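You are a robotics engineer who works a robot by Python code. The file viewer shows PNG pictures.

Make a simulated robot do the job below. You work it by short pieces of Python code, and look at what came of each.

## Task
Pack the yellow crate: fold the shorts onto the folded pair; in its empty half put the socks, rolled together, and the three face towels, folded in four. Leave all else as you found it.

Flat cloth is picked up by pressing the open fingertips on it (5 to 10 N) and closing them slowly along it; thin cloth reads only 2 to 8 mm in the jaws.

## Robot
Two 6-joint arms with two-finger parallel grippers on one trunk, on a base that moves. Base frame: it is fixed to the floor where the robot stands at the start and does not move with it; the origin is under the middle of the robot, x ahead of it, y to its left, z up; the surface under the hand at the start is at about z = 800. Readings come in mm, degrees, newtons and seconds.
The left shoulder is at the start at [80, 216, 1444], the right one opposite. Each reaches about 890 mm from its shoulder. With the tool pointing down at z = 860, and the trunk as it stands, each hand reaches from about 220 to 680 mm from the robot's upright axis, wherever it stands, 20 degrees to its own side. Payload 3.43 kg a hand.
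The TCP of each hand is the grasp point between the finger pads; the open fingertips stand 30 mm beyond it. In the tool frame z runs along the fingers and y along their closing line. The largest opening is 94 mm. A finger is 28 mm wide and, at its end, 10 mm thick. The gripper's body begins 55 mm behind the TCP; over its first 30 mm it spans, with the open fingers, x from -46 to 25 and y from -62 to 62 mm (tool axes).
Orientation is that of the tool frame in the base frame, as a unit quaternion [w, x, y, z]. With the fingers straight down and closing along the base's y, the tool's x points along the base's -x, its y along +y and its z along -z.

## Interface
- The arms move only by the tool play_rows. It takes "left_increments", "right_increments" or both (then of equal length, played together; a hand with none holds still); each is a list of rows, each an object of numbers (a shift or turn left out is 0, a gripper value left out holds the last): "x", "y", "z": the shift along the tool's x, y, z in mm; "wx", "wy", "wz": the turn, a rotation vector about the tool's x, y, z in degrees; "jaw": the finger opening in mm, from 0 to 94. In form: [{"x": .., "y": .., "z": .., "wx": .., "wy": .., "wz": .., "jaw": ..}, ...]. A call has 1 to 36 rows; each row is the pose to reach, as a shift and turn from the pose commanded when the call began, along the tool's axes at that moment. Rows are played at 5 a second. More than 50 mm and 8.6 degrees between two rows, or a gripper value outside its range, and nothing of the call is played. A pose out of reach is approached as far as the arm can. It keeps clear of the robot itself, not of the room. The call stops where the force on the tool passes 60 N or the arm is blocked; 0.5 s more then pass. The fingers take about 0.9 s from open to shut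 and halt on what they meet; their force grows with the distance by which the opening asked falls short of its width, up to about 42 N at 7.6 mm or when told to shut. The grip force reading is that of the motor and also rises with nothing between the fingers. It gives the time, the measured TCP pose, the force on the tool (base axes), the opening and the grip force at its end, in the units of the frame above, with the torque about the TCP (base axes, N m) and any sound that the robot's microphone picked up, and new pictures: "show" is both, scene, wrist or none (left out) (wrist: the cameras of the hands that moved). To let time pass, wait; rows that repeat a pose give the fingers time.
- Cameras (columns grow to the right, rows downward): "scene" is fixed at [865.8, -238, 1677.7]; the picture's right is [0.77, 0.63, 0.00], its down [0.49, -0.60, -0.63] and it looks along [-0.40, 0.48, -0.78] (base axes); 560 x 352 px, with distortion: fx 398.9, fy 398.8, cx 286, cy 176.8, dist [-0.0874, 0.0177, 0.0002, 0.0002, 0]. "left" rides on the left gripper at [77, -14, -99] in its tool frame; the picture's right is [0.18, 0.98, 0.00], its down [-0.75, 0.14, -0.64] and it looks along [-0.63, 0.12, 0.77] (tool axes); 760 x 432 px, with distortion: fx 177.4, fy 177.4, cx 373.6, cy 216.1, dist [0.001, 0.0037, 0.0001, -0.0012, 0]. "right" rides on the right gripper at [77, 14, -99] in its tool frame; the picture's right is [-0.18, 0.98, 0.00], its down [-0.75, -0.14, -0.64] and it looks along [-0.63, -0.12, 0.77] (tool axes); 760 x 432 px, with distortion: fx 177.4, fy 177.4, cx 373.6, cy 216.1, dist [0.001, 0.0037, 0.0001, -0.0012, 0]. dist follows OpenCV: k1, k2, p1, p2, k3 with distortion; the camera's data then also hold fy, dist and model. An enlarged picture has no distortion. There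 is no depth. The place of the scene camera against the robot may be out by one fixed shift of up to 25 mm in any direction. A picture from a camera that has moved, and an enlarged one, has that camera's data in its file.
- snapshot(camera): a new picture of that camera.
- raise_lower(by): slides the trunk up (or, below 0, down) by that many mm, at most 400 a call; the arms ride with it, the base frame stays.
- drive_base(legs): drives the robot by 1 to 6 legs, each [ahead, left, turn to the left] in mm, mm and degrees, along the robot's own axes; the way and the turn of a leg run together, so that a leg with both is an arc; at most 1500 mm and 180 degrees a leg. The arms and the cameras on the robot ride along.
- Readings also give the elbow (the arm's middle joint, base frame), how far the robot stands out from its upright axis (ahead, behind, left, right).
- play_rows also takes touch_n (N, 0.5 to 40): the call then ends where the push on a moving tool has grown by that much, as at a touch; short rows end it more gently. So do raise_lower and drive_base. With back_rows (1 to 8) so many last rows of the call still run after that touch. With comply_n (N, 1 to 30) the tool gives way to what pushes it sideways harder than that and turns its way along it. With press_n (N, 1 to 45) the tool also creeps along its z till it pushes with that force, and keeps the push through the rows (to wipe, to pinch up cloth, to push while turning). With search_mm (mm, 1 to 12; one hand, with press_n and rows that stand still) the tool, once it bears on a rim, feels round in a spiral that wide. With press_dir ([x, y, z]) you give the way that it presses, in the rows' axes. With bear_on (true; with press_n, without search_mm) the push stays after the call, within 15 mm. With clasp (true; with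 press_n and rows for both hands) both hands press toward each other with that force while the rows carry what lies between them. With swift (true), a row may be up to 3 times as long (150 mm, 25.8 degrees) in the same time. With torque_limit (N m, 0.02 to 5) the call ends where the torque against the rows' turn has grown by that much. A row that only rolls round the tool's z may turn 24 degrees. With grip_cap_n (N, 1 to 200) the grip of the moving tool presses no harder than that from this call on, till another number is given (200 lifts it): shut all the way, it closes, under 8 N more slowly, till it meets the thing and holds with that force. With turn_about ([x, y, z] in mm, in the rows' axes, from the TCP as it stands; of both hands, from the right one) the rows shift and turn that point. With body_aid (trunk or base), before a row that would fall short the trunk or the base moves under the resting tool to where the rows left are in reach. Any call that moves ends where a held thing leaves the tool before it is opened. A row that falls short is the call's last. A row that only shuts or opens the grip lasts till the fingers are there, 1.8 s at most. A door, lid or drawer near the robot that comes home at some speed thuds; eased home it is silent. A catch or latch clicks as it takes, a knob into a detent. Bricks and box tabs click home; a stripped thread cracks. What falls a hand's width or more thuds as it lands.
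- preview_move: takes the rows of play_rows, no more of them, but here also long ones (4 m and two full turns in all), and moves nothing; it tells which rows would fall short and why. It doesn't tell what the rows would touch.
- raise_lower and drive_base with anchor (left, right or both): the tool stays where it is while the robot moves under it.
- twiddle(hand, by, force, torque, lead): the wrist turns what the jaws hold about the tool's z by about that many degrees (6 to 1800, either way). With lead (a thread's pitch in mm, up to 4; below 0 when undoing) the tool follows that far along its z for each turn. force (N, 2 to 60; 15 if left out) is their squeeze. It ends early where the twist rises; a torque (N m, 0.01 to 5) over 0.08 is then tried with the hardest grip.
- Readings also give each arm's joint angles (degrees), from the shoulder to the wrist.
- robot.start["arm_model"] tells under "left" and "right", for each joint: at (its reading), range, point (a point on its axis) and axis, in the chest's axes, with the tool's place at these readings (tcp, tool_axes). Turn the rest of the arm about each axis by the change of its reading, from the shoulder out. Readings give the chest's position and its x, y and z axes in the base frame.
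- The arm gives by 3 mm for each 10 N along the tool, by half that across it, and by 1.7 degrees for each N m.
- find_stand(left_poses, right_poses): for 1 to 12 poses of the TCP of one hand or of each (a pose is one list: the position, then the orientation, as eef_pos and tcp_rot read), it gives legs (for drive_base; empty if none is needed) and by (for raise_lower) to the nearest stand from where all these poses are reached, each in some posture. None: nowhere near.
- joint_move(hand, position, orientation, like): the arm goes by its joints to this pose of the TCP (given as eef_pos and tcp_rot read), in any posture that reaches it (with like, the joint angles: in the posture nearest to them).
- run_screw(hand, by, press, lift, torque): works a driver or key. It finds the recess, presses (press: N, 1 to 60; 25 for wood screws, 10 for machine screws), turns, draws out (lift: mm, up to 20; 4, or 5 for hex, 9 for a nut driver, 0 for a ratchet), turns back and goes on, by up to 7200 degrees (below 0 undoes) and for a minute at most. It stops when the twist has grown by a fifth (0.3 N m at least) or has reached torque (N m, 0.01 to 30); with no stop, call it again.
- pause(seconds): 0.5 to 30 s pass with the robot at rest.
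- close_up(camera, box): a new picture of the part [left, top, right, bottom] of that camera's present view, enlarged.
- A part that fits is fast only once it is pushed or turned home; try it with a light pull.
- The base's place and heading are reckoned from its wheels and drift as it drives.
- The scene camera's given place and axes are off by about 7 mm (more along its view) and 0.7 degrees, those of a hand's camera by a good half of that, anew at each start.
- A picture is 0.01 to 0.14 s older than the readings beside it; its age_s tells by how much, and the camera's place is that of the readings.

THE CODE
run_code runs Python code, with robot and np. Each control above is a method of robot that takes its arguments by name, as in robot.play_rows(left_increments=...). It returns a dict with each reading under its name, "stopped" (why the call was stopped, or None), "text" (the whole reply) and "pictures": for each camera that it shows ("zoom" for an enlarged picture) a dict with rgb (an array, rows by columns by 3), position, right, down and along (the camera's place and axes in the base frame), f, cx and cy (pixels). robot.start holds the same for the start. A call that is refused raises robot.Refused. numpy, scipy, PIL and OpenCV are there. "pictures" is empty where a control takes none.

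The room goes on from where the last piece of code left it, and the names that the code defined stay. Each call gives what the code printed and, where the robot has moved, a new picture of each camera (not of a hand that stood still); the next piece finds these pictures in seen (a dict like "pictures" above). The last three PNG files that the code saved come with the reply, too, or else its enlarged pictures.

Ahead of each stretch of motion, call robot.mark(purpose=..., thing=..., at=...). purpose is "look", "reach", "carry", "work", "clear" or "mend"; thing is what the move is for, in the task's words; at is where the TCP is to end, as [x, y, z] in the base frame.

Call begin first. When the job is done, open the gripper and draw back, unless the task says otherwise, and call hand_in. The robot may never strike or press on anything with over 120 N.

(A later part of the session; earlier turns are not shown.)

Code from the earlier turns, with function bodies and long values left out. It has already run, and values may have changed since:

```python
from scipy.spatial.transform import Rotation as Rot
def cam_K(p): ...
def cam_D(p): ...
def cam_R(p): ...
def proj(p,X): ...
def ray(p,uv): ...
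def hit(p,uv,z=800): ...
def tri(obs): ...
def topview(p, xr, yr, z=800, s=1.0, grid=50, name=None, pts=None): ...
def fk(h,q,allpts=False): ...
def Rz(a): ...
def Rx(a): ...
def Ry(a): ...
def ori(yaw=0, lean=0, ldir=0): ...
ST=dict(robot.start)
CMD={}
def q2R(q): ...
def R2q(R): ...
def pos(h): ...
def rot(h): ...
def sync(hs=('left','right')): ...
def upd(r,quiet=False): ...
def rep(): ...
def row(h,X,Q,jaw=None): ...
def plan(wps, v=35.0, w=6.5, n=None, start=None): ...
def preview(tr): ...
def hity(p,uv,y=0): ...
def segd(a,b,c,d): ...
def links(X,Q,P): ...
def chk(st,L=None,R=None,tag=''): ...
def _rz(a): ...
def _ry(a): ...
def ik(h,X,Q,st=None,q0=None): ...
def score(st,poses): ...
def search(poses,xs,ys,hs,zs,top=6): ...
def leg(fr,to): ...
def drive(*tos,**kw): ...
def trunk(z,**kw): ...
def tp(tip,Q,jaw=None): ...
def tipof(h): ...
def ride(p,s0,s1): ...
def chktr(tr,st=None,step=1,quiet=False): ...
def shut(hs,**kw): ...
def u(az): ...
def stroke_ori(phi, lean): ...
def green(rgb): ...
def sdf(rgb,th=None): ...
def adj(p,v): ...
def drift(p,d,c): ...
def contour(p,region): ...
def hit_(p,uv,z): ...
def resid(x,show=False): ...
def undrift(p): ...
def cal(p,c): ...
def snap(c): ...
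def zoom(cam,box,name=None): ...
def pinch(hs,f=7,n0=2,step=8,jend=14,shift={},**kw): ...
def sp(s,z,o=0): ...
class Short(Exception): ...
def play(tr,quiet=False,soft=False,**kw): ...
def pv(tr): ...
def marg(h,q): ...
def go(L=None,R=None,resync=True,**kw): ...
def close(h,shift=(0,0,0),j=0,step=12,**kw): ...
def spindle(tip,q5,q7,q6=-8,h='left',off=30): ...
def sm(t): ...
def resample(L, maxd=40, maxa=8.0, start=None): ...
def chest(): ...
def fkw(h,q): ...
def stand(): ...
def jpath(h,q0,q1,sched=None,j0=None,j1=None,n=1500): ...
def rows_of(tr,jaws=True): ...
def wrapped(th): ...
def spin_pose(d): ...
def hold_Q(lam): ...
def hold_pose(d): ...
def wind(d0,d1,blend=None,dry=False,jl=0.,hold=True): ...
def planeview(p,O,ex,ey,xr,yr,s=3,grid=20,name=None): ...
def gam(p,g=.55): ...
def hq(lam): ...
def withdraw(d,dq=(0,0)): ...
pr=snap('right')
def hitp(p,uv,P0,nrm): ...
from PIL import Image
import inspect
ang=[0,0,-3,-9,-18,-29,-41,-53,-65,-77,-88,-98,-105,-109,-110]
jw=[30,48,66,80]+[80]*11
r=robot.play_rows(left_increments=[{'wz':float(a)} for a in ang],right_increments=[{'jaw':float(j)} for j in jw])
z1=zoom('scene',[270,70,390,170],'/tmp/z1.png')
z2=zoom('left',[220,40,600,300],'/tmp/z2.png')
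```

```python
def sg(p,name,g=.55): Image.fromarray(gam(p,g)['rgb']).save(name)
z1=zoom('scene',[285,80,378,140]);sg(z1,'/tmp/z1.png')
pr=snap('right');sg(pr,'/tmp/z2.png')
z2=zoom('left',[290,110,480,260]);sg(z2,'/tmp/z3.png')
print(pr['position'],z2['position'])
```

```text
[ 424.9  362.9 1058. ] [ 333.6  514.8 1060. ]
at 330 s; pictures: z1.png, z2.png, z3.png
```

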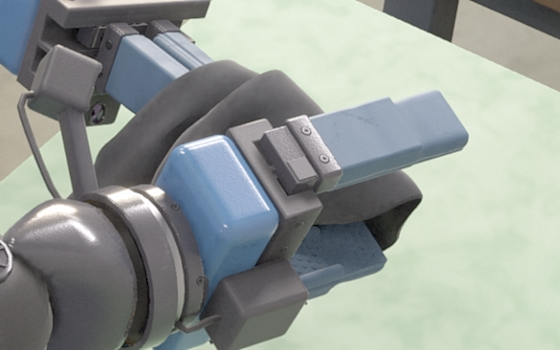

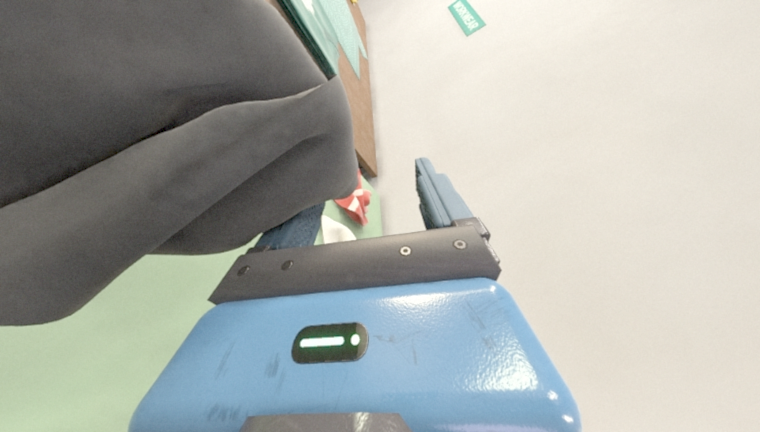

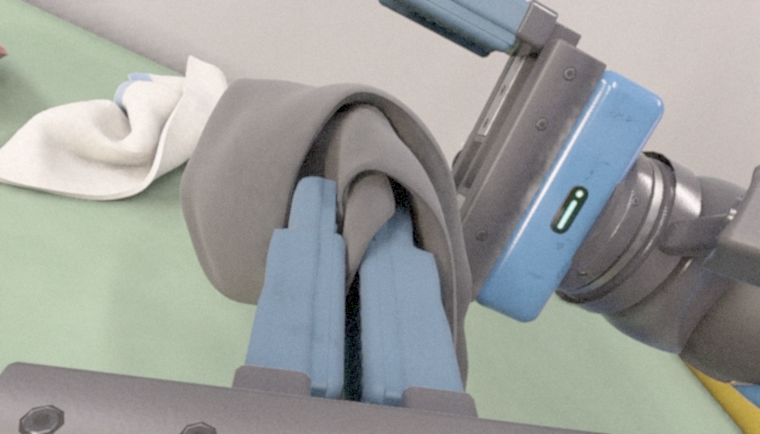

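```python
A=pos('left').copy();es=rot('left')[:,2].copy();es[2]=0;es/=np.linalg.norm(es);ez_=np.array([0,0,1.]);el=np.cross(ez_,es)
def rp(s,phi,d,jaw,yaw=0,tilt=0,off=0):
    # right hand about the roll: phi=0 from the right side, 90 from above; d = TCP's distance back from the axis
    c,sn=np.cos(np.radians(phi)),np.sin(np.radians(phi))
    z=el*c-ez_*sn;y=el*sn+ez_*c;x=np.cross(y,z);Q=np.c_[x,y,z]
    Q=Rz(yaw)@Q;Q=Q@Rot.from_rotvec([0,np.radians(tilt),0]).as_matrix()
    return (A+es*s-Q[:,2]*d+Q[:,1]*off,Q,jaw)
print(rp(100,0,-6,80)[1].round(2),rot('right').round(2))
for phi in (50,60,70,80,90):
    for d in (70,-5):
        chk(stand(),R=rp(50,phi,d,90),tag=f'{phi} {d}')
W=[rp(130,12,15,88,off=5),rp(140,45,55,90),rp(115,70,72,90),rp(55,75,72,90)]
go(R=W,dry=True)
```

```text
[[-1.   0.   0.3]
 [ 0.3  0.   1. ]
 [ 0.   1.   0. ]] [[-0.9  0.3  0.3]
 [ 0.4  0.   0.9]
 [ 0.3  0.9 -0.1]]
50 70 r: [11, -14, 124, 31, -85, 41] e0 m23(j3) elb[135, 153, 1129] | 
50 -5 r: [4, -10, 110, 29, -72, 42] e0 m37(j3) elb[158, 158, 1127] | 
60 70 r: [5, -8, 124, 22, -94, 49] e0 m21(j5) elb[168, 164, 1126] | 
60 -5 r: [0, -6, 110, 20, -81, 49] e0 m34(j5) elb[178, 169, 1126] | 
70 70 r: [-1, -2, 122, 13, -104, 54] e0 m11(j5) elb[201, 184, 1127] | 
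70 -5 r: [-4, -2, 109, 12, -91, 53] e0 m24(j5) elb[199, 184, 1127] | 
80 70 r: [-6, 4, 117, 6, -113, 57] e0 m2(j5) elb[231, 210, 1131] | 
80 -5 r: [-7, 2, 106, 6, -99, 56] e0 m16(j5) elb[220, 203, 1129] | 
90 70 r: [-10, 10, 110, 0, -120, 58] e0 m-5(j5) elb[255, 239, 1140] | 
90 -5 r: [-10, 7, 101, 0, -107, 58] e0 m8(j5) elb[240, 225, 1135] | 
N 16 margin(deg,joint,row) {'right': (5.8, 5, 15)} clear (170, 0) elbow z 1126 max dq 8 q end {'right': [-3, 2, 0, 120, 10, -109, 55]}
every row is in reach
at 330 s; pictures: scene
```

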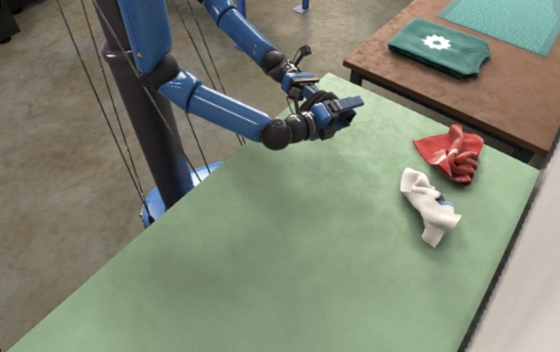

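```python
W=[rp(130,12,15,88,off=5),rp(140,45,55,90),rp(105,72,76,90)]
robot.mark(purpose='reach',thing='socks',at=W[-1][0].round().tolist())
go(R=W,v=25)
z1=zoom('scene',[275,70,385,170]);sg(z1,'/tmp/z1.png')
pr=snap('right');sg(pr,'/tmp/z2.png')
z2=zoom('left',[290,110,480,260]);sg(z2,'/tmp/z3.png')
```

```text
N 14 margin(deg,joint,row) {'right': (7.6, 5, 13)} clear (170, 0) elbow z 1126 max dq 9 q end {'right': [5, 5, 0, 115, 14, -107, 48]}
t 333.1 stop: None | stand (-2.3, 309.6, 32.66981780161242, 1490.0)
  left [421.8, 450.0, 993.5] z [0.97, -0.26, 0.02] y [-0.25, -0.9, 0.36] F [-1.5, -1.0, -2.3] jaw 8.2 11.5 q [-39.0, -7.7, 0.0, 79.0, 155.6, -21.8, 44.1]
  right [516.9, 400.9, 1066.9] z [0.08, 0.3, -0.95] y [0.25, 0.92, 0.31] F [-0.6, -0.2, -0.1] jaw 88.4 0.0 q [4.8, 4.9, 0.0, 115.7, 13.7, -107.4, 48.6]
at 333 s; pictures: scene, right, z1.png, z2.png, z3.png
```

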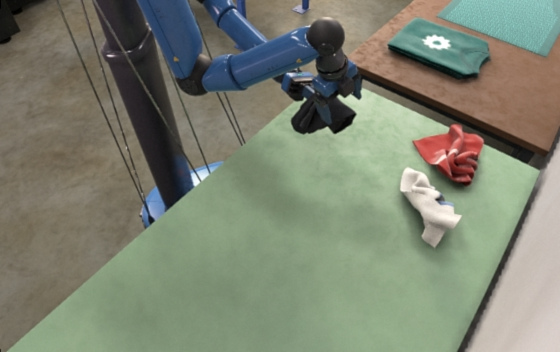

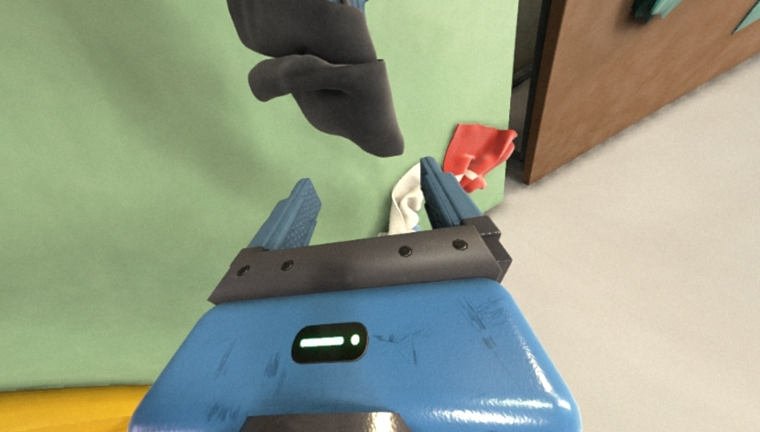

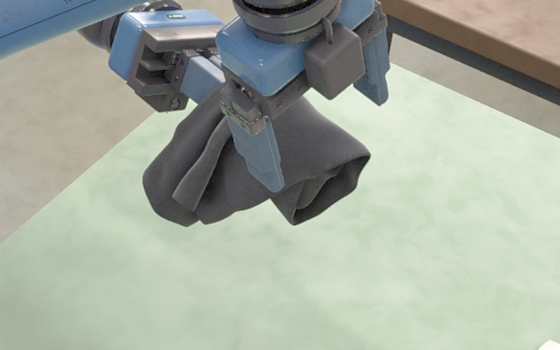

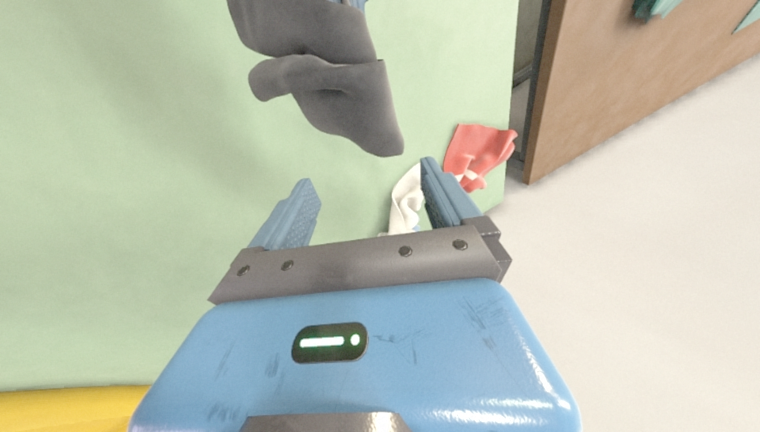

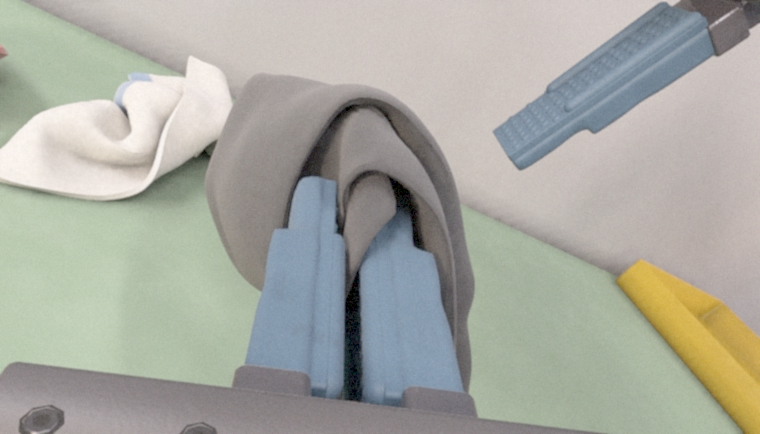

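```python
zs=zoom('scene',[280,85,373,143]);sg(zs,'/tmp/z1.png',.45)
zr=zoom('right',[190,0,470,165]);sg(zr,'/tmp/z2.png',.5)
def rc(P): d=np.array(P)-A;return np.array([d@es,d@el,d[2]]).round(0)
print(rc(zr['position']),rc(zs['position']))
```

```text
[ 31. -37. 177.] [ 626. -571.  697.]
at 333 s; pictures: z1.png, z2.png
```

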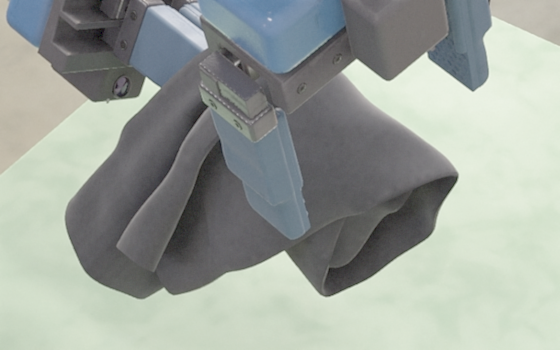

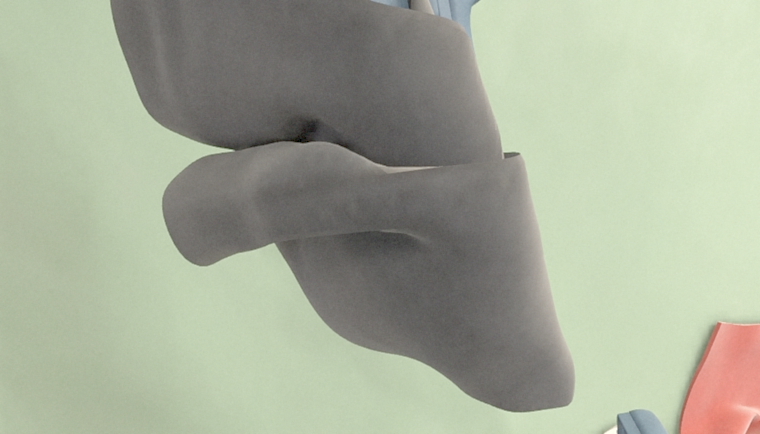

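```python
for nm,a,b in [('far top',(457,177),(572,403)),('front ridge a',(117,247),(166,195)),('front ridge b',(153,271),(205,265)),('rear end',(70,235),(113,10)),('rear end2',(143,298),(160,120)),('far edge',(290,250),(350,340))]:
    X,e=tri([(zs,a),(zr,b)]);print(nm,rc(X),e)
for nm,uv,z in [('front near edge top',(520,155),1015),('rear near edge top',(460,25),1012),('front near edge right',(330,143),1015),('far edge',(350,340),1000),('far',(572,403),1005)]:
    print(nm,rc(hit(zr,uv,z)))
print(proj(zs,tipof('right')-rot('right')[:,1]*49), proj(zs,tipof('right')+rot('right')[:,1]*49))
```

```text
far top [108.  40.  -0.] [0.4, 0.4]
front ridge a [ 18. -76. -46.] [0.7, 0.7]
front ridge b [ 39. -74. -45.] [2.1, 2.1]
rear end [-28. -70. -75.] [2.2, 2.2]
rear end2 [  5. -65. -88.] [13.8, 13.8]
far edge [ 74. -31. -31.] [6.3, 6.3]
Traceback (most recent call last):
  File "code113", line 4, in <module>
    print(nm,rc(hit(zr,uv,z)))
             ~~^^^^^^^^^^^^^^
  File "code112", line 3, in rc
    def rc(P): d=np.array(P)-A;return np.array([d@es,d@el,d[2]]).round(0)
                                                          ~^^^
IndexError: index 2 is out of bounds for axis 0 with size 1
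at 333 s; pictures: none, as the robot has not moved
```

```python
W=[rp(56,66,72,90,yaw=5,tilt=3),rp(46,64,35,90,yaw=6,tilt=8),rp(46,66,-10,80,yaw=6,tilt=10,off=3),rp(46,68,-10,62,yaw=6,tilt=10,off=3)]
go(R=W,dry=True,v=20)
for w in W: print(rc(w[0]),rc(w[0]+w[1]@np.array([77,14,-99])))
```

```text
N 9 margin(deg,joint,row) {'right': (7.9, 5, 0)} clear (127, 8) elbow z 1126 max dq 5 q end {'right': [1, 2, 0, 103, 23, -97, 44]}
every row is in reach
[ 62. -29.  66.] [ -7. -64. 165.]
[ 52. -15.  31.] [ -6. -56. 135.]
[44.  7. -8.] [-11. -32.  99.]
[44.  6. -8.] [-12. -28. 100.]
at 333 s; pictures: scene
```

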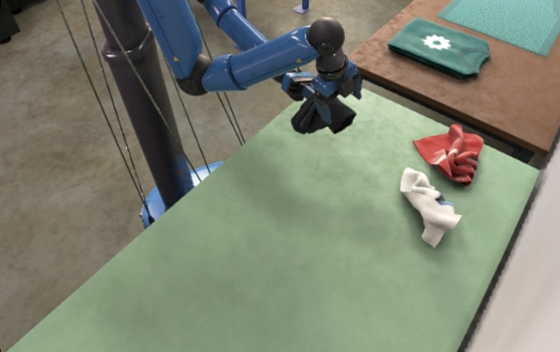

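```python
robot.mark(purpose='reach',thing='socks',at=W[-1][0].round().tolist())
go(R=W,v=17,minc=110)
zs=zoom('scene',[275,80,385,165]);sg(zs,'/tmp/z1.png',.45)
zr=zoom('right',[170,0,570,260]);sg(zr,'/tmp/z2.png',.5)
z2=zoom('left',[290,110,480,260]);sg(z2,'/tmp/z3.png')
```

```text
N 10 margin(deg,joint,row) {'right': (7.8, 5, 0)} clear (127, 9) elbow z 1126 max dq 4 q end {'right': [1, 2, 0, 103, 23, -97, 44]}
t 335.6 stop: None | stand (-2.3, 309.5, 32.66981780161242, 1490.0)
  left [421.8, 450.0, 993.6] z [0.97, -0.26, 0.02] y [-0.25, -0.9, 0.36] F [-1.5, -0.9, -2.6] jaw 8.2 11.7 q [-39.0, -7.7, 0.0, 79.0, 155.6, -21.8, 44.1]
  right [466.8, 443.8, 984.9] z [-0.11, 0.39, -0.91] y [0.15, 0.92, 0.37] F [-0.4, -1.9, -1.3] jaw 68.3 0.3 q [0.7, 1.7, 0.0, 102.8, 23.3, -97.1, 43.5]
at 336 s; pictures: scene, right, z1.png, z2.png, z3.png
```

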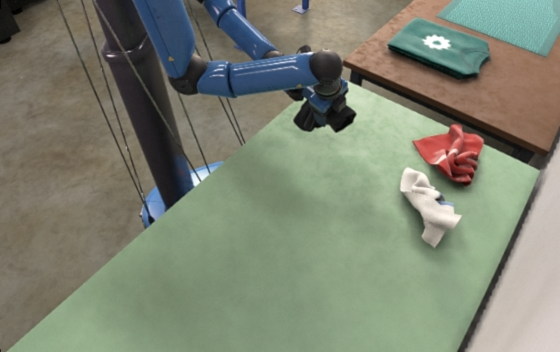

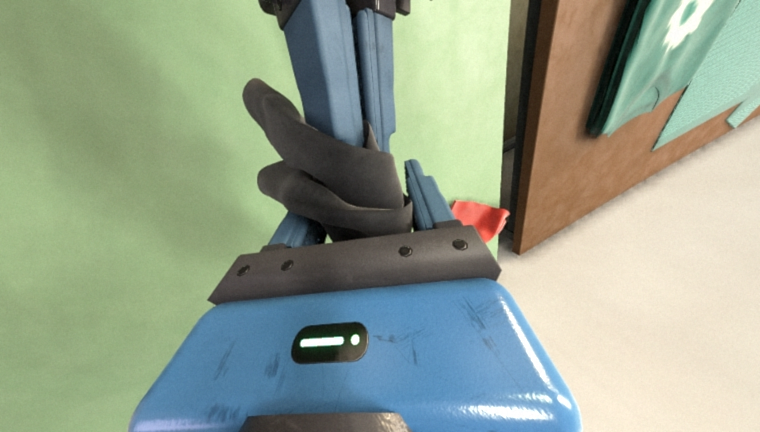

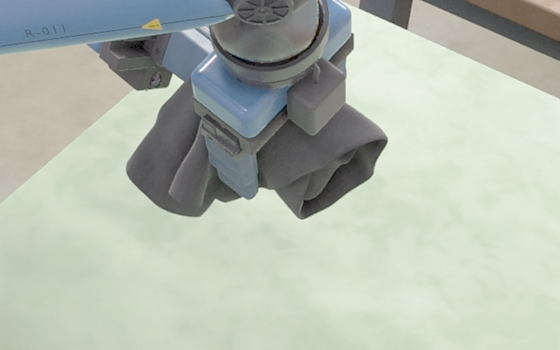

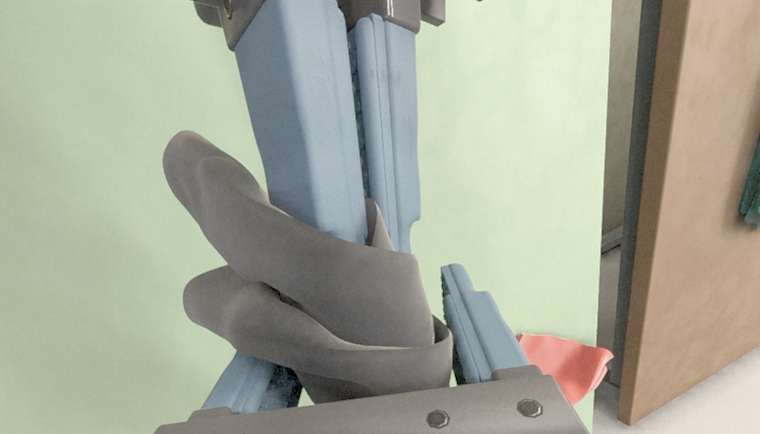

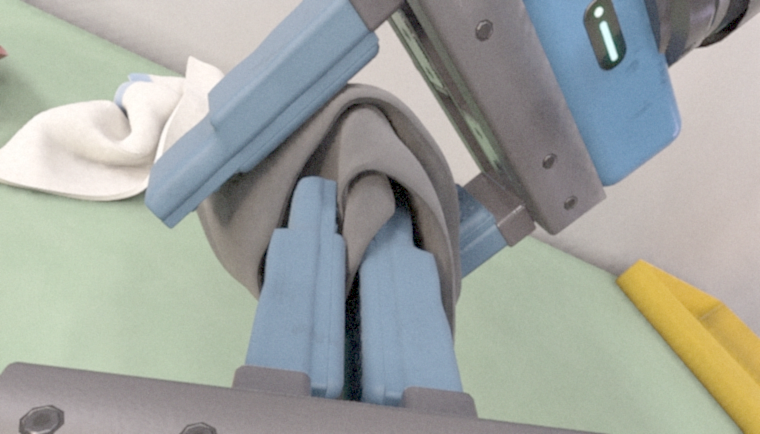

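```python
robot.mark(purpose='work',thing='socks',at=pos('left').round().tolist())
sync();d=rot('right').T@(es*3)
ang=[-3,-10,-19,-29,-39,-46,-50,-50,-50,-50,-50,-50]
jw=[62,62,62,62,62,58,50,42,32,22,0,0]
fr=np.clip((np.arange(12)-3)/4,0,1)
r=robot.play_rows(left_increments=[{'wz':float(a)} for a in ang],right_increments=[{'jaw':float(j),'x':float(d[0]*f),'y':float(d[1]*f),'z':float(d[2]*f)} for j,f in zip(jw,fr)],grip_cap_n=12)
upd(r,True);sync();CMD['right'][2]=0.;CMD['left'][2]=0.;rep();print(r['stopped'])
zs=zoom('scene',[275,80,385,165]);sg(zs,'/tmp/z1.png',.45)
zr=zoom('right',[170,0,570,260]);sg(zr,'/tmp/z2.png',.5)
z2=zoom('left',[270,90,500,280]);sg(z2,'/tmp/z3.png')
```

```text
t 339.9 stop: None | stand (-2.2, 309.5, 32.66981780161242, 1490.0)
  left [422.0, 451.1, 993.5] z [0.97, -0.25, 0.02] y [-0.11, -0.31, 0.94] F [-2.5, 1.3, -0.7] jaw 8.2 11.6 q [-39.1, -7.7, 0.0, 79.0, 157.2, -21.7, 92.5]
  right [469.4, 442.8, 985.0] z [-0.12, 0.39, -0.91] y [0.15, 0.92, 0.37] F [1.7, -2.4, 0.0] jaw 45.9 7.6 q [1.0, 2.1, 0.0, 102.4, 23.2, -97.5, 43.2]
None
at 340 s; pictures: scene, right, left, z1.png, z2.png, z3.png
```

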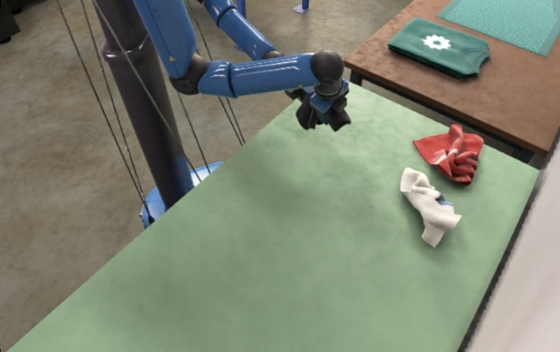

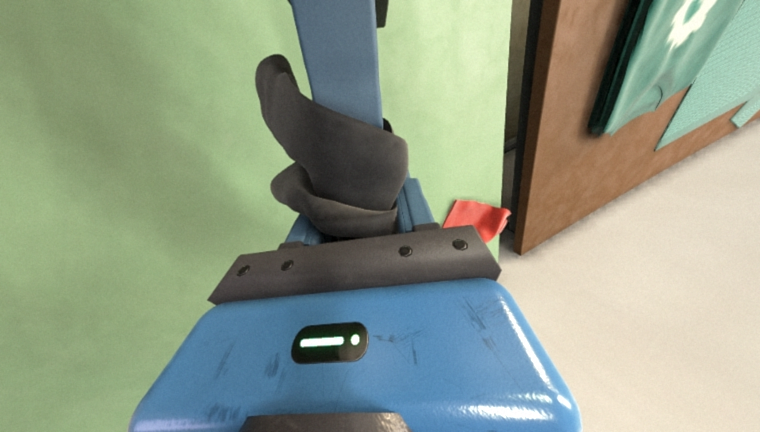

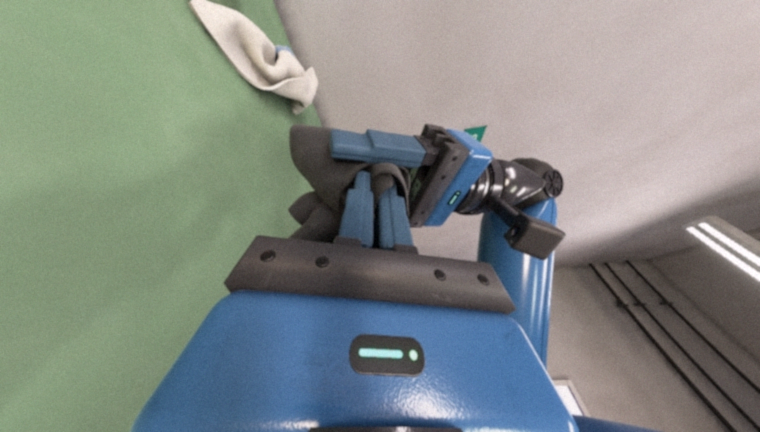

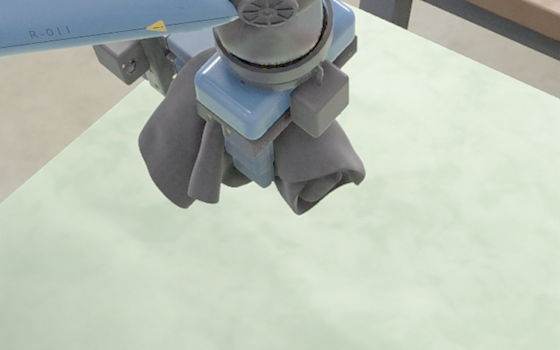

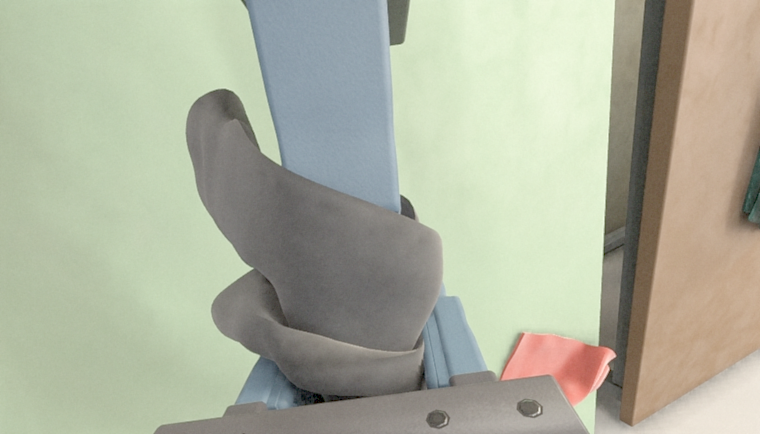

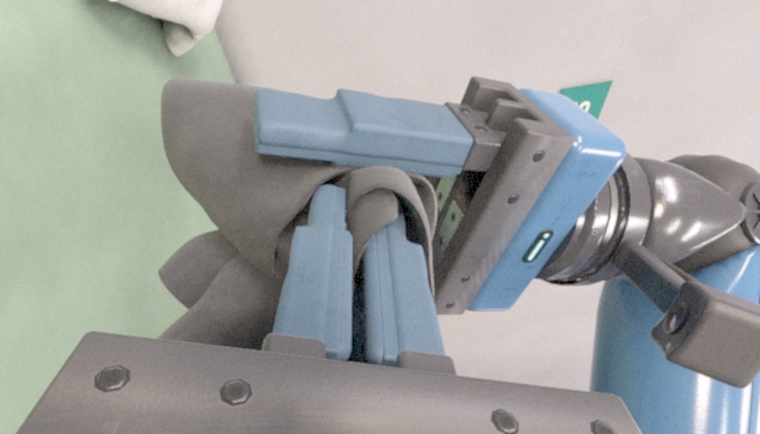

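```python
sync(['left']);ql=np.array(ST['left_joint angles']);CMD['left'][2]=17.
X,Q,q=spindle(tipof('left')-rot('left')[:,2]*70,ql[4],ql[6],ql[5])
print(q.round(1),X.round(),Q[:,2].round(2))
p0=[(CMD['left'][0],CMD['left'][1],17.)]*3
tr={'left':p0+resample(jpath('left',ql,q),maxd=9,maxa=3)}
print(len(tr['left']),[rc(p[0]).tolist() for p in tr['left']]);t=pv(tr);print(t)
if 'every' in t:
    robot.mark(purpose='clear',thing='socks',at=X.round().tolist())
    play(tr,soft=True)
zs=zoom('scene',[275,80,385,165]);sg(zs,'/tmp/z1.png',.45)
zr=zoom('right',[170,0,570,260]);sg(zr,'/tmp/z2.png',.5)
z2=zoom('left',[270,70,500,260]);sg(z2,'/tmp/z3.png')
```

```text
[-37.8 -18.4   0.   88.4 157.2 -21.7  92.5] [354. 468. 992.] [ 1.  -0.2  0. ]
13 [[-1.0, 1.0, -0.0], [-1.0, 1.0, -0.0], [-1.0, 1.0, -0.0], [-4.0, 1.0, -1.0], [-11.0, 1.0, -1.0], [-19.0, 0.0, -2.0], [-28.0, 0.0, -2.0], [-36.0, 0.0, -3.0], [-45.0, 0.0, -3.0], [-53.0, -0.0, -2.0], [-62.0, -0.0, -2.0], [-68.0, -1.0, -2.0], [-71.0, -1.0, -1.0]]
every row is in reach
t 344.3 stop: None | stand (-2.4, 309.5, 32.66981780161242, 1490.0)
  left [353.9, 468.0, 992.1] z [0.97, -0.24, -0.0] y [-0.08, -0.31, 0.95] F [-0.6, -1.4, -1.4] jaw 17.3 0.2 q [-37.5, -18.4, 0.0, 88.6, 154.9, -21.7, 94.7]
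  right [469.1, 443.1, 985.1] z [-0.11, 0.39, -0.92] y [0.14, 0.92, 0.37] F [-0.3, 1.5, -0.9] jaw 22.8 9.2 q [0.9, 2.0, 0.0, 102.5, 23.0, -97.3, 43.3]
at 345 s; pictures: scene, right, left, z1.png, z2.png, z3.png
```

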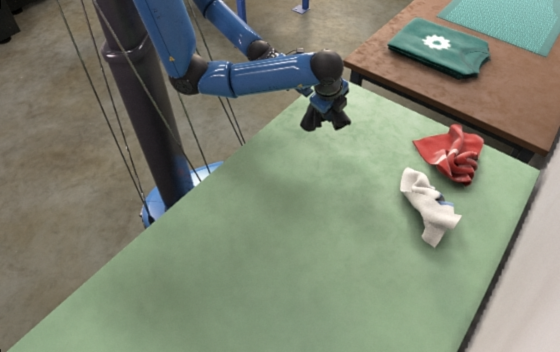

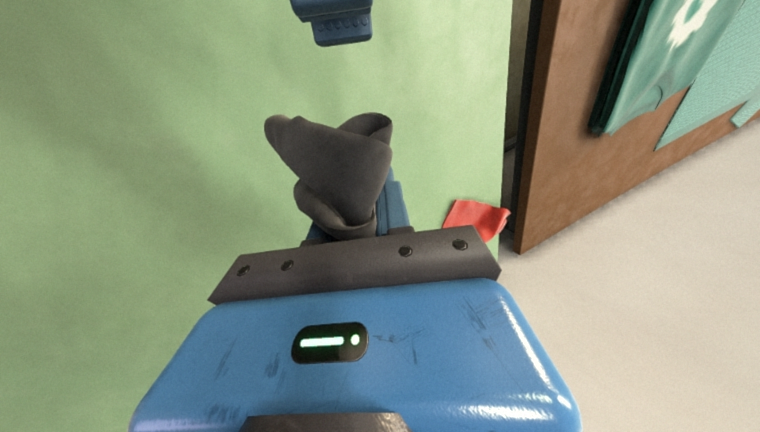

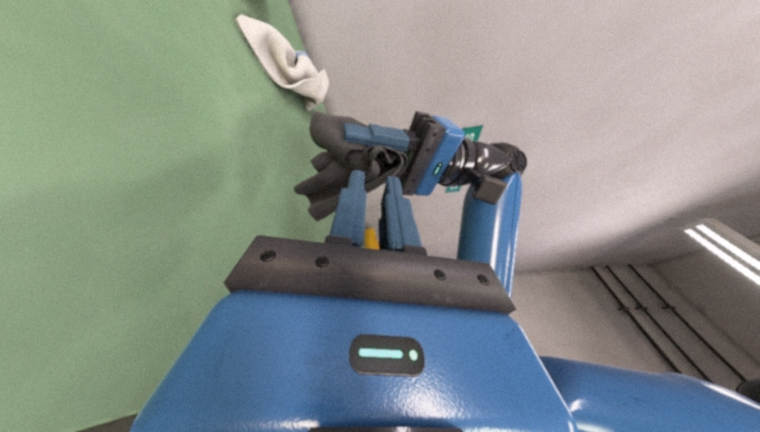

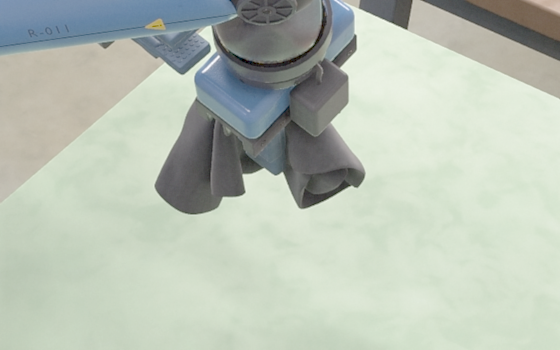

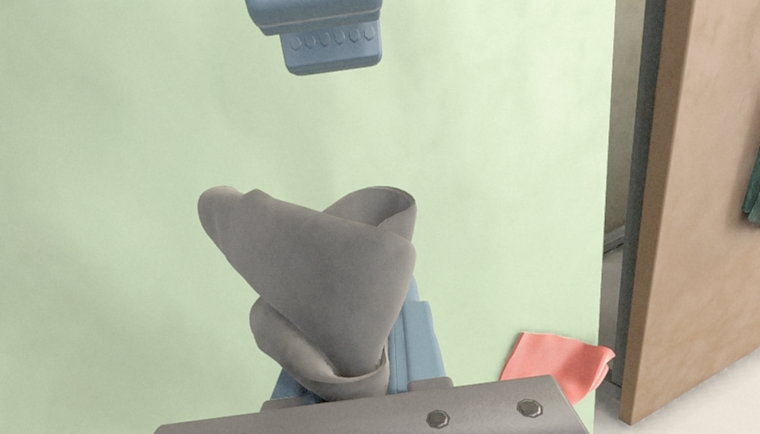

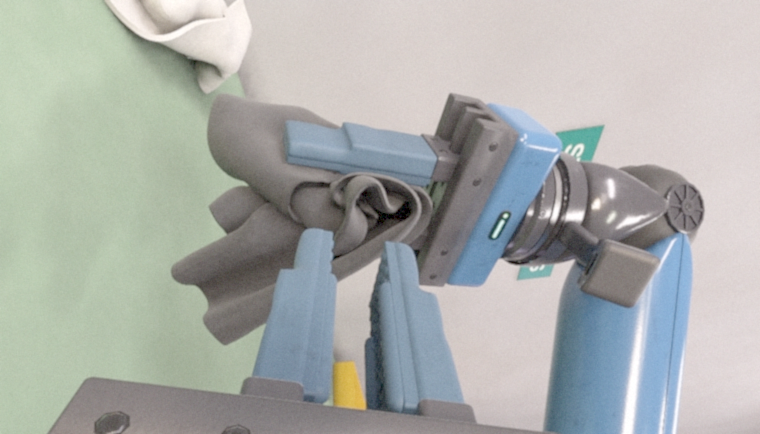

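```python
zl=z2
for nm,o in [('rear A',[(zs,(156,185)),(zl,(225,343)),(zr,(205,200))]),('rear B',[(zs,(218,205)),(zl,(172,272))]),('front end',[(zs,(243,193)),(zl,(212,212))]),('far left',[(zs,(363,175)),(zl,(215,100))]),('near bottom',[(zr,(385,188)),(zl,(293,205))]),('near top',[(zr,(412,245)),(zl,(400,185))])]:
    X,e=tri(o);print(nm,rc(X),e,(rot('right').T@(X-pos('right'))).round())
zs2=zoom('scene',[285,90,378,148]);sg(zs2,'/tmp/z1.png',.42)
z3=zoom('left',[285,100,425,230]);sg(z3,'/tmp/z3.png',.45)
```

```text
rear A [-11. -51. -77.] [1.0, 0.5, 1.0] [ 55. -71.  55.]
rear B [ 12. -16. -99.] [2.5, 2.5] [ 23. -49.  82.]
front end [ 32.  -2. -78.] [4.7, 4.7] [  5. -30.  64.]
far left [ 75.  53. -66.] [7.0, 7.0] [-45.  20.  63.]
near bottom [-11.  18. -23.] [2.6, 2.6] [51. 13. 29.]
near top [ 7. 12. 21.] [0.2, 0.2] [ 43.  21. -17.]
at 345 s; pictures: z1.png, z3.png
```

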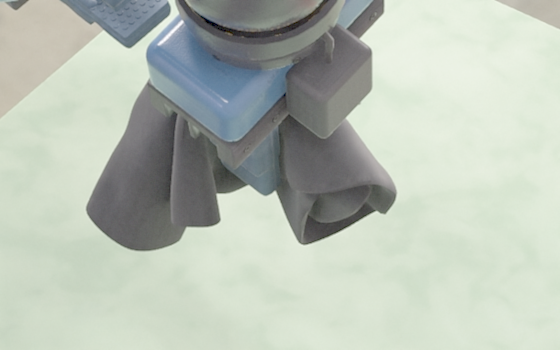

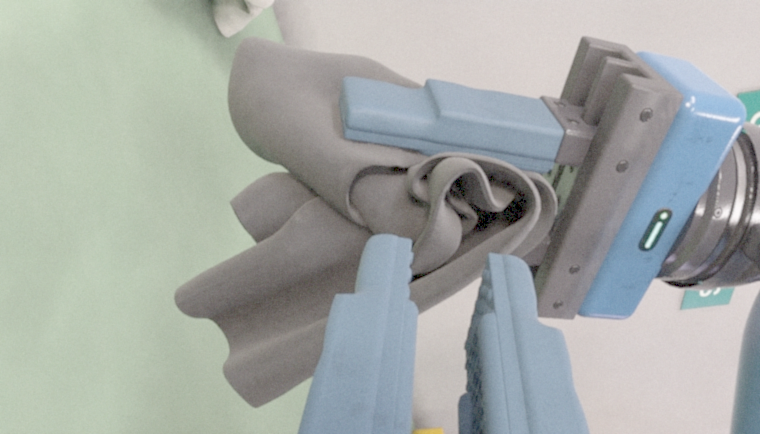

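```python
def rq(lean,out=17,yaw=2):
    # right hand over the crate: fingers lean 'lean' to the left (+y) about the roll's axis (along x), pitched outward
    return Rz(yaw)@Rot.from_rotvec([np.radians(lean),0,0]).as_matrix()@ori(0,out,0)
stC=(45,-700,0,1400)
Lp=(np.array([560,-570,1000.]),ori(-25,15,-25),40)
for tag,Rp in [('pre',(np.array([735,-760,945.]),rq(45))),('touch',(np.array([735,-790,885.]),rq(45))),('end',(np.array([735,-905,848.]),rq(3)))]:
    chk(stC,L=Lp,R=Rp,tag=tag)
qL,_,_=ik('left',Lp[0],Lp[1],stC);qR,_,_=ik('right',np.array([735,-760,945.]),rq(45),stC)
sync();q0=np.array(ST['left_joint angles']);q0r=np.array(ST['right_joint angles'])
def sch(t):
    a=sm(min(1,t/.55));b=sm(min(1,t/.85));c=sm(np.clip((t-.45)/.55,0,1))
    return [a,sm(t),0,sm(t),b,c,b]
pl=jpath('left',q0,qL,sch,j1=40.)
TL=resample(pl);print(len(TL),[ (p[0].round().tolist()) for p in TL[::4]])
print(fkw('right',qR)[0],fkw('left',qL)[0])
```

```text
pre l: [-9, 11, 112, 4, -109, -14] e0 m6(j5) elb[231, -502, 1052] | r: [-2, 35, 54, 45, -73, -1] e0 m42(j5) elb[363, -909, 1125] | clear 303
touch l: [-9, 11, 112, 4, -109, -14] e0 m6(j5) elb[231, -502, 1052] | r: [2, 40, 35, 50, -65, -15] e0 m23(j3) elb[384, -923, 1144] | clear 345
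end l: [-9, 11, 112, 4, -109, -14] e0 m6(j5) elb[231, -502, 1052] | r: [0, 36, 46, 4, -65, -3] e0 m34(j3) elb[367, -916, 1128] | clear 354
39 [[357.0, 471.0, 995.0], [384.0, 503.0, 1018.0], [408.0, 541.0, 1039.0], [428.0, 582.0, 1059.0], [444.0, 625.0, 1080.0], [457.0, 664.0, 1103.0], [470.0, 679.0, 1118.0], [475.0, 685.0, 1115.0], [454.0, 705.0, 1097.0], [386.0, 707.0, 1087.0]]
[ 610.8  631.4 1035.1] [ 360.9  696.8 1090. ]
at 345 s; pictures: none, as the robot has not moved
```

```python
Lp=(np.array([560,-560,1000.]),ori(0,18,0),40)
qL,_,_=ik('left',Lp[0],Lp[1],stC);print(qL.round())
pl=jpath('left',q0,qL,sch,j1=40.);TL=resample(pl,maxa=8.4);N=len(TL)
pr_=jpath('right',q0r,qR,None);TR=[pr_[int(round(sm(np.clip((i+1-6)/(N-6),0,1))*1499))] for i in range(N)]
tr={'left':TL,'right':TR};print(N,[round(float(np.linalg.norm(a[0]-b[0]))) for a,b in zip(TL,TR)][::3]);chktr(tr);t=pv(tr);print(t)
print([p[0].round().tolist() for p in TR[::6]])
```

```text
[ -11.    9.    0.  115.   -4. -106.   10.]
35 [116, 107, 114, 130, 148, 165, 179, 179, 171, 176, 214, 265]
N 35 margin(deg,joint,row) {'left': (8.8, 5, 34), 'right': (17.8, 5, 5)} clear (176, 5) elbow z 1126 max dq 10 q end {'left': [-12, 9, 0, 115, -4, -106, 10], 'right': [-2, 35, 0, 54, 45, -73, -1]}
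every row is in reach
[[469.0, 443.0, 985.0], [470.0, 444.0, 985.0], [492.0, 473.0, 984.0], [533.0, 529.0, 990.0], [576.0, 585.0, 1009.0], [604.0, 623.0, 1030.0]]
at 345 s; pictures: scene
```

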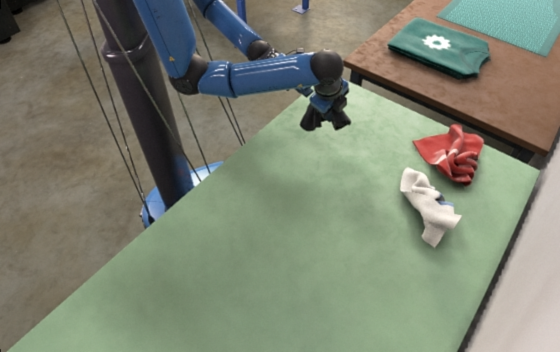

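```python
robot.mark(purpose='carry',thing='socks',at=[735,-760,1035])
play(tr)
print(ST['left_joint angles'])
zl=snap('left');sg(zl,'/tmp/z1.png',.7)
```

```text
t 352.8 stop: None | stand (-2.2, 309.6, 32.66981780161242, 1490.0)
  left [354.7, 705.7, 1089.6] z [0.26, 0.16, -0.95] y [-0.54, 0.84, -0.0] F [-1.3, -1.2, -0.2] jaw 40.5 0.1 q [-11.4, 9.2, 0.0, 114.8, -3.6, -106.2, 9.9]
  right [612.0, 631.6, 1035.4] z [-0.15, 0.72, -0.67] y [-0.4, 0.58, 0.71] F [1.9, 0.1, -0.4] jaw 22.4 7.5 q [-1.5, 35.2, 0.0, 54.0, 45.4, -72.9, -0.7]
[-11.4, 9.2, 0.0, 114.8, -3.6, -106.2, 9.9]
at 353 s; pictures: scene, right, left, z1.png
```

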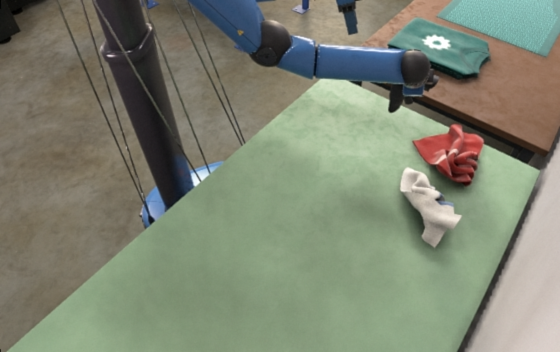

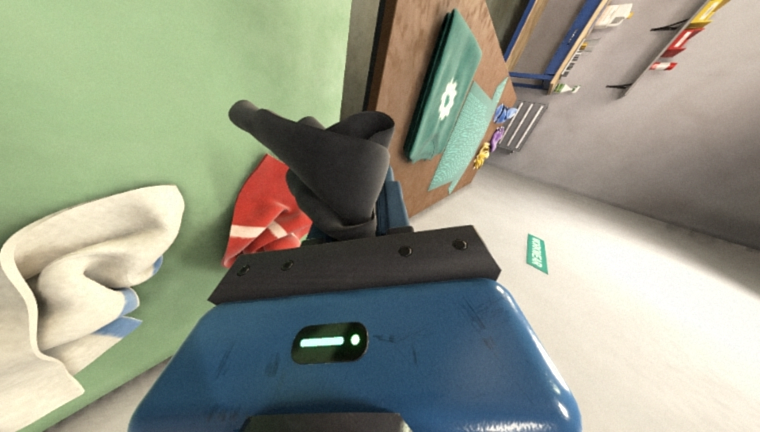

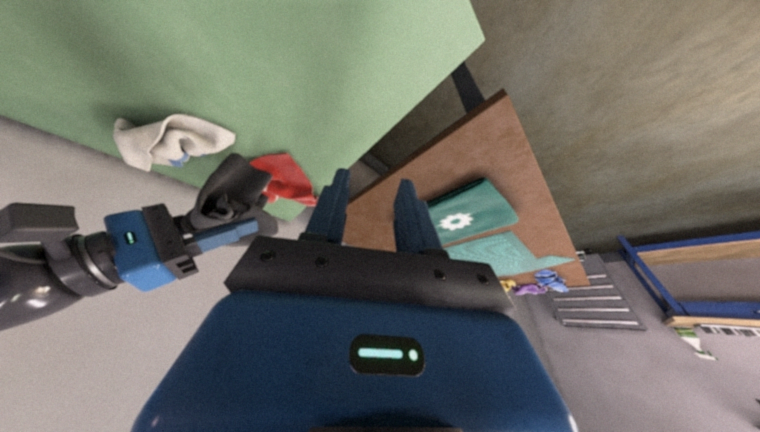

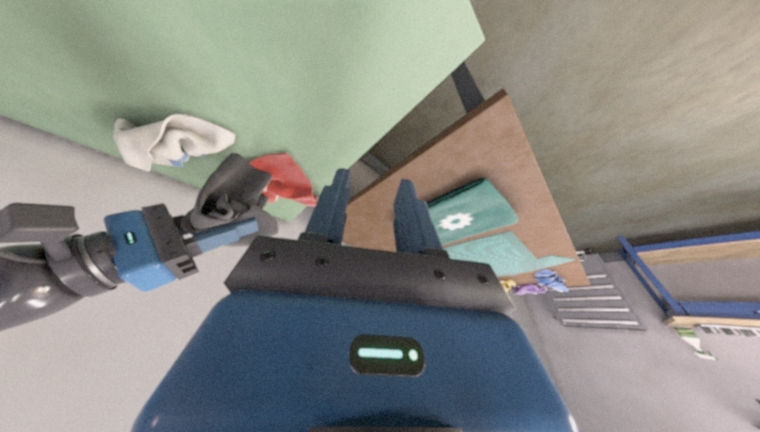

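```python
za=zoom('left',[470,240,596,312],'/tmp/z1.png')
zb=zoom('right',[430,95,556,178],'/tmp/z2.png')
zc=zoom('scene',[390,115,500,255],'/tmp/z3.png')
```

```text
at 354 s; pictures: z1.png, z2.png, z3.png
```

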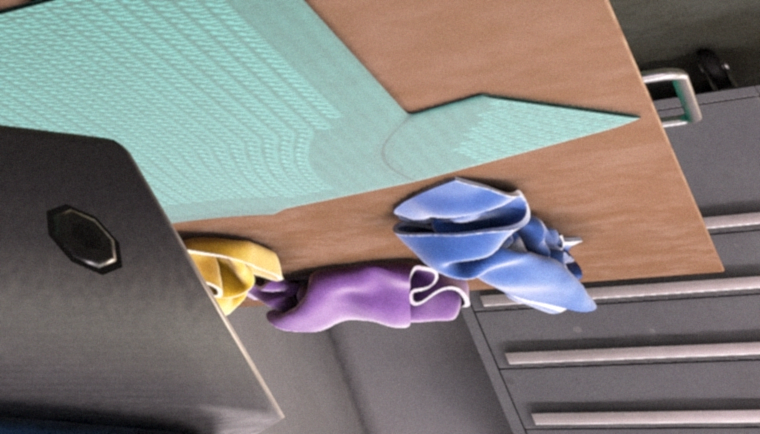

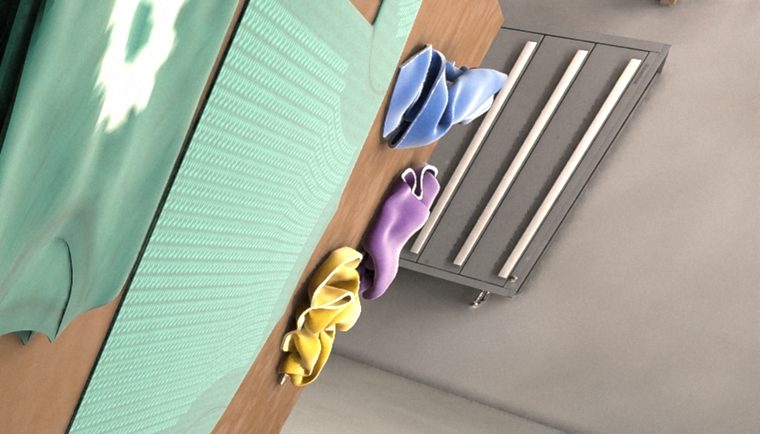

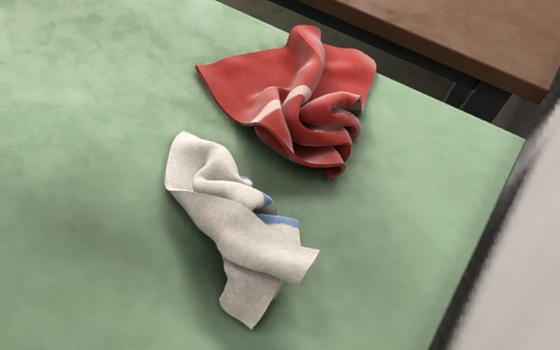

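```python
robot.mark(purpose='carry',thing='socks',at=[735,-760,1035])
r=drive((-25,20,0),(45,-700,0));print(r['text'][:900])
pl_=snap('left');pr=snap('right');sg(pl_,'/tmp/z1.png',.8);sg(pr,'/tmp/z2.png',.8)
```

```text
t 360.8 stop: None | stand (43.4, -714.3, -0.1088618500778896, 1490.0)
  left [558.0, -575.6, 1089.6] z [0.31, -0.0, -0.95] y [0.0, 1.0, -0.0] F [-2.1, -0.5, 0.0] jaw 40.5 0.1 q [-11.4, 9.2, 0.0, 114.8, -3.6, -106.2, 9.9]
  right [733.6, -776.9, 1035.5] z [0.27, 0.69, -0.67] y [-0.02, 0.7, 0.71] F [0.4, -1.0, 0.7] jaw 22.4 7.4 q [-1.4, 35.1, 0.0, 54.2, 45.4, -73.0, -0.9]
clock: 360.8
left_eef_pos: [558.0, -575.6, 1089.6]
left_tcp_rot: [0.156, 0.0, 0.988, -0.002]
left_contact_force: [-2.1, -0.5, 0.0]
left_ft_torque: [0.03, -0.18, -0.07]
left_grip_width: 40.5
left_finger_force: 0.1
left_joint angles: [-11.4, 9.2, 0.0, 114.8, -3.6, -106.2, 9.9]
left_elbow: [216.0, -520.0, 1138.0]
right_eef_pos: [733.6, -776.9, 1035.5]
right_tcp_rot: [0.129, 0.042, 0.914, 0.382]
right_contact_force: [0.4, -1.0, 0.7]
right_ft_torque: [0.07, -0.04, 0.25]
right_grip_width: 22.4
right_finger_force: 7.4
right_joint angles: [-1.4, 35.1, 0.0, 54.2, 45.4, -73.0, -0.9]
right_elbow: [361.0, -927.0, 1215.0]
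trunk travel left (down, up): [-822.0, 18.0]
robot x, y, heading: [44.6, -717.0, 0.1]
stands out: [720.0, 390.0, 380.0, 350.0]
chest position: [43.4, -714.3, 1490.0]
chest axes: [[1.0, -0.0019, -0.0001], [0.0019, 1.0, -0.0015], [0.0002, 0.0015, 1.0]]
at 361 s; pictures: scene, right, left, z1.png, z2.png
```

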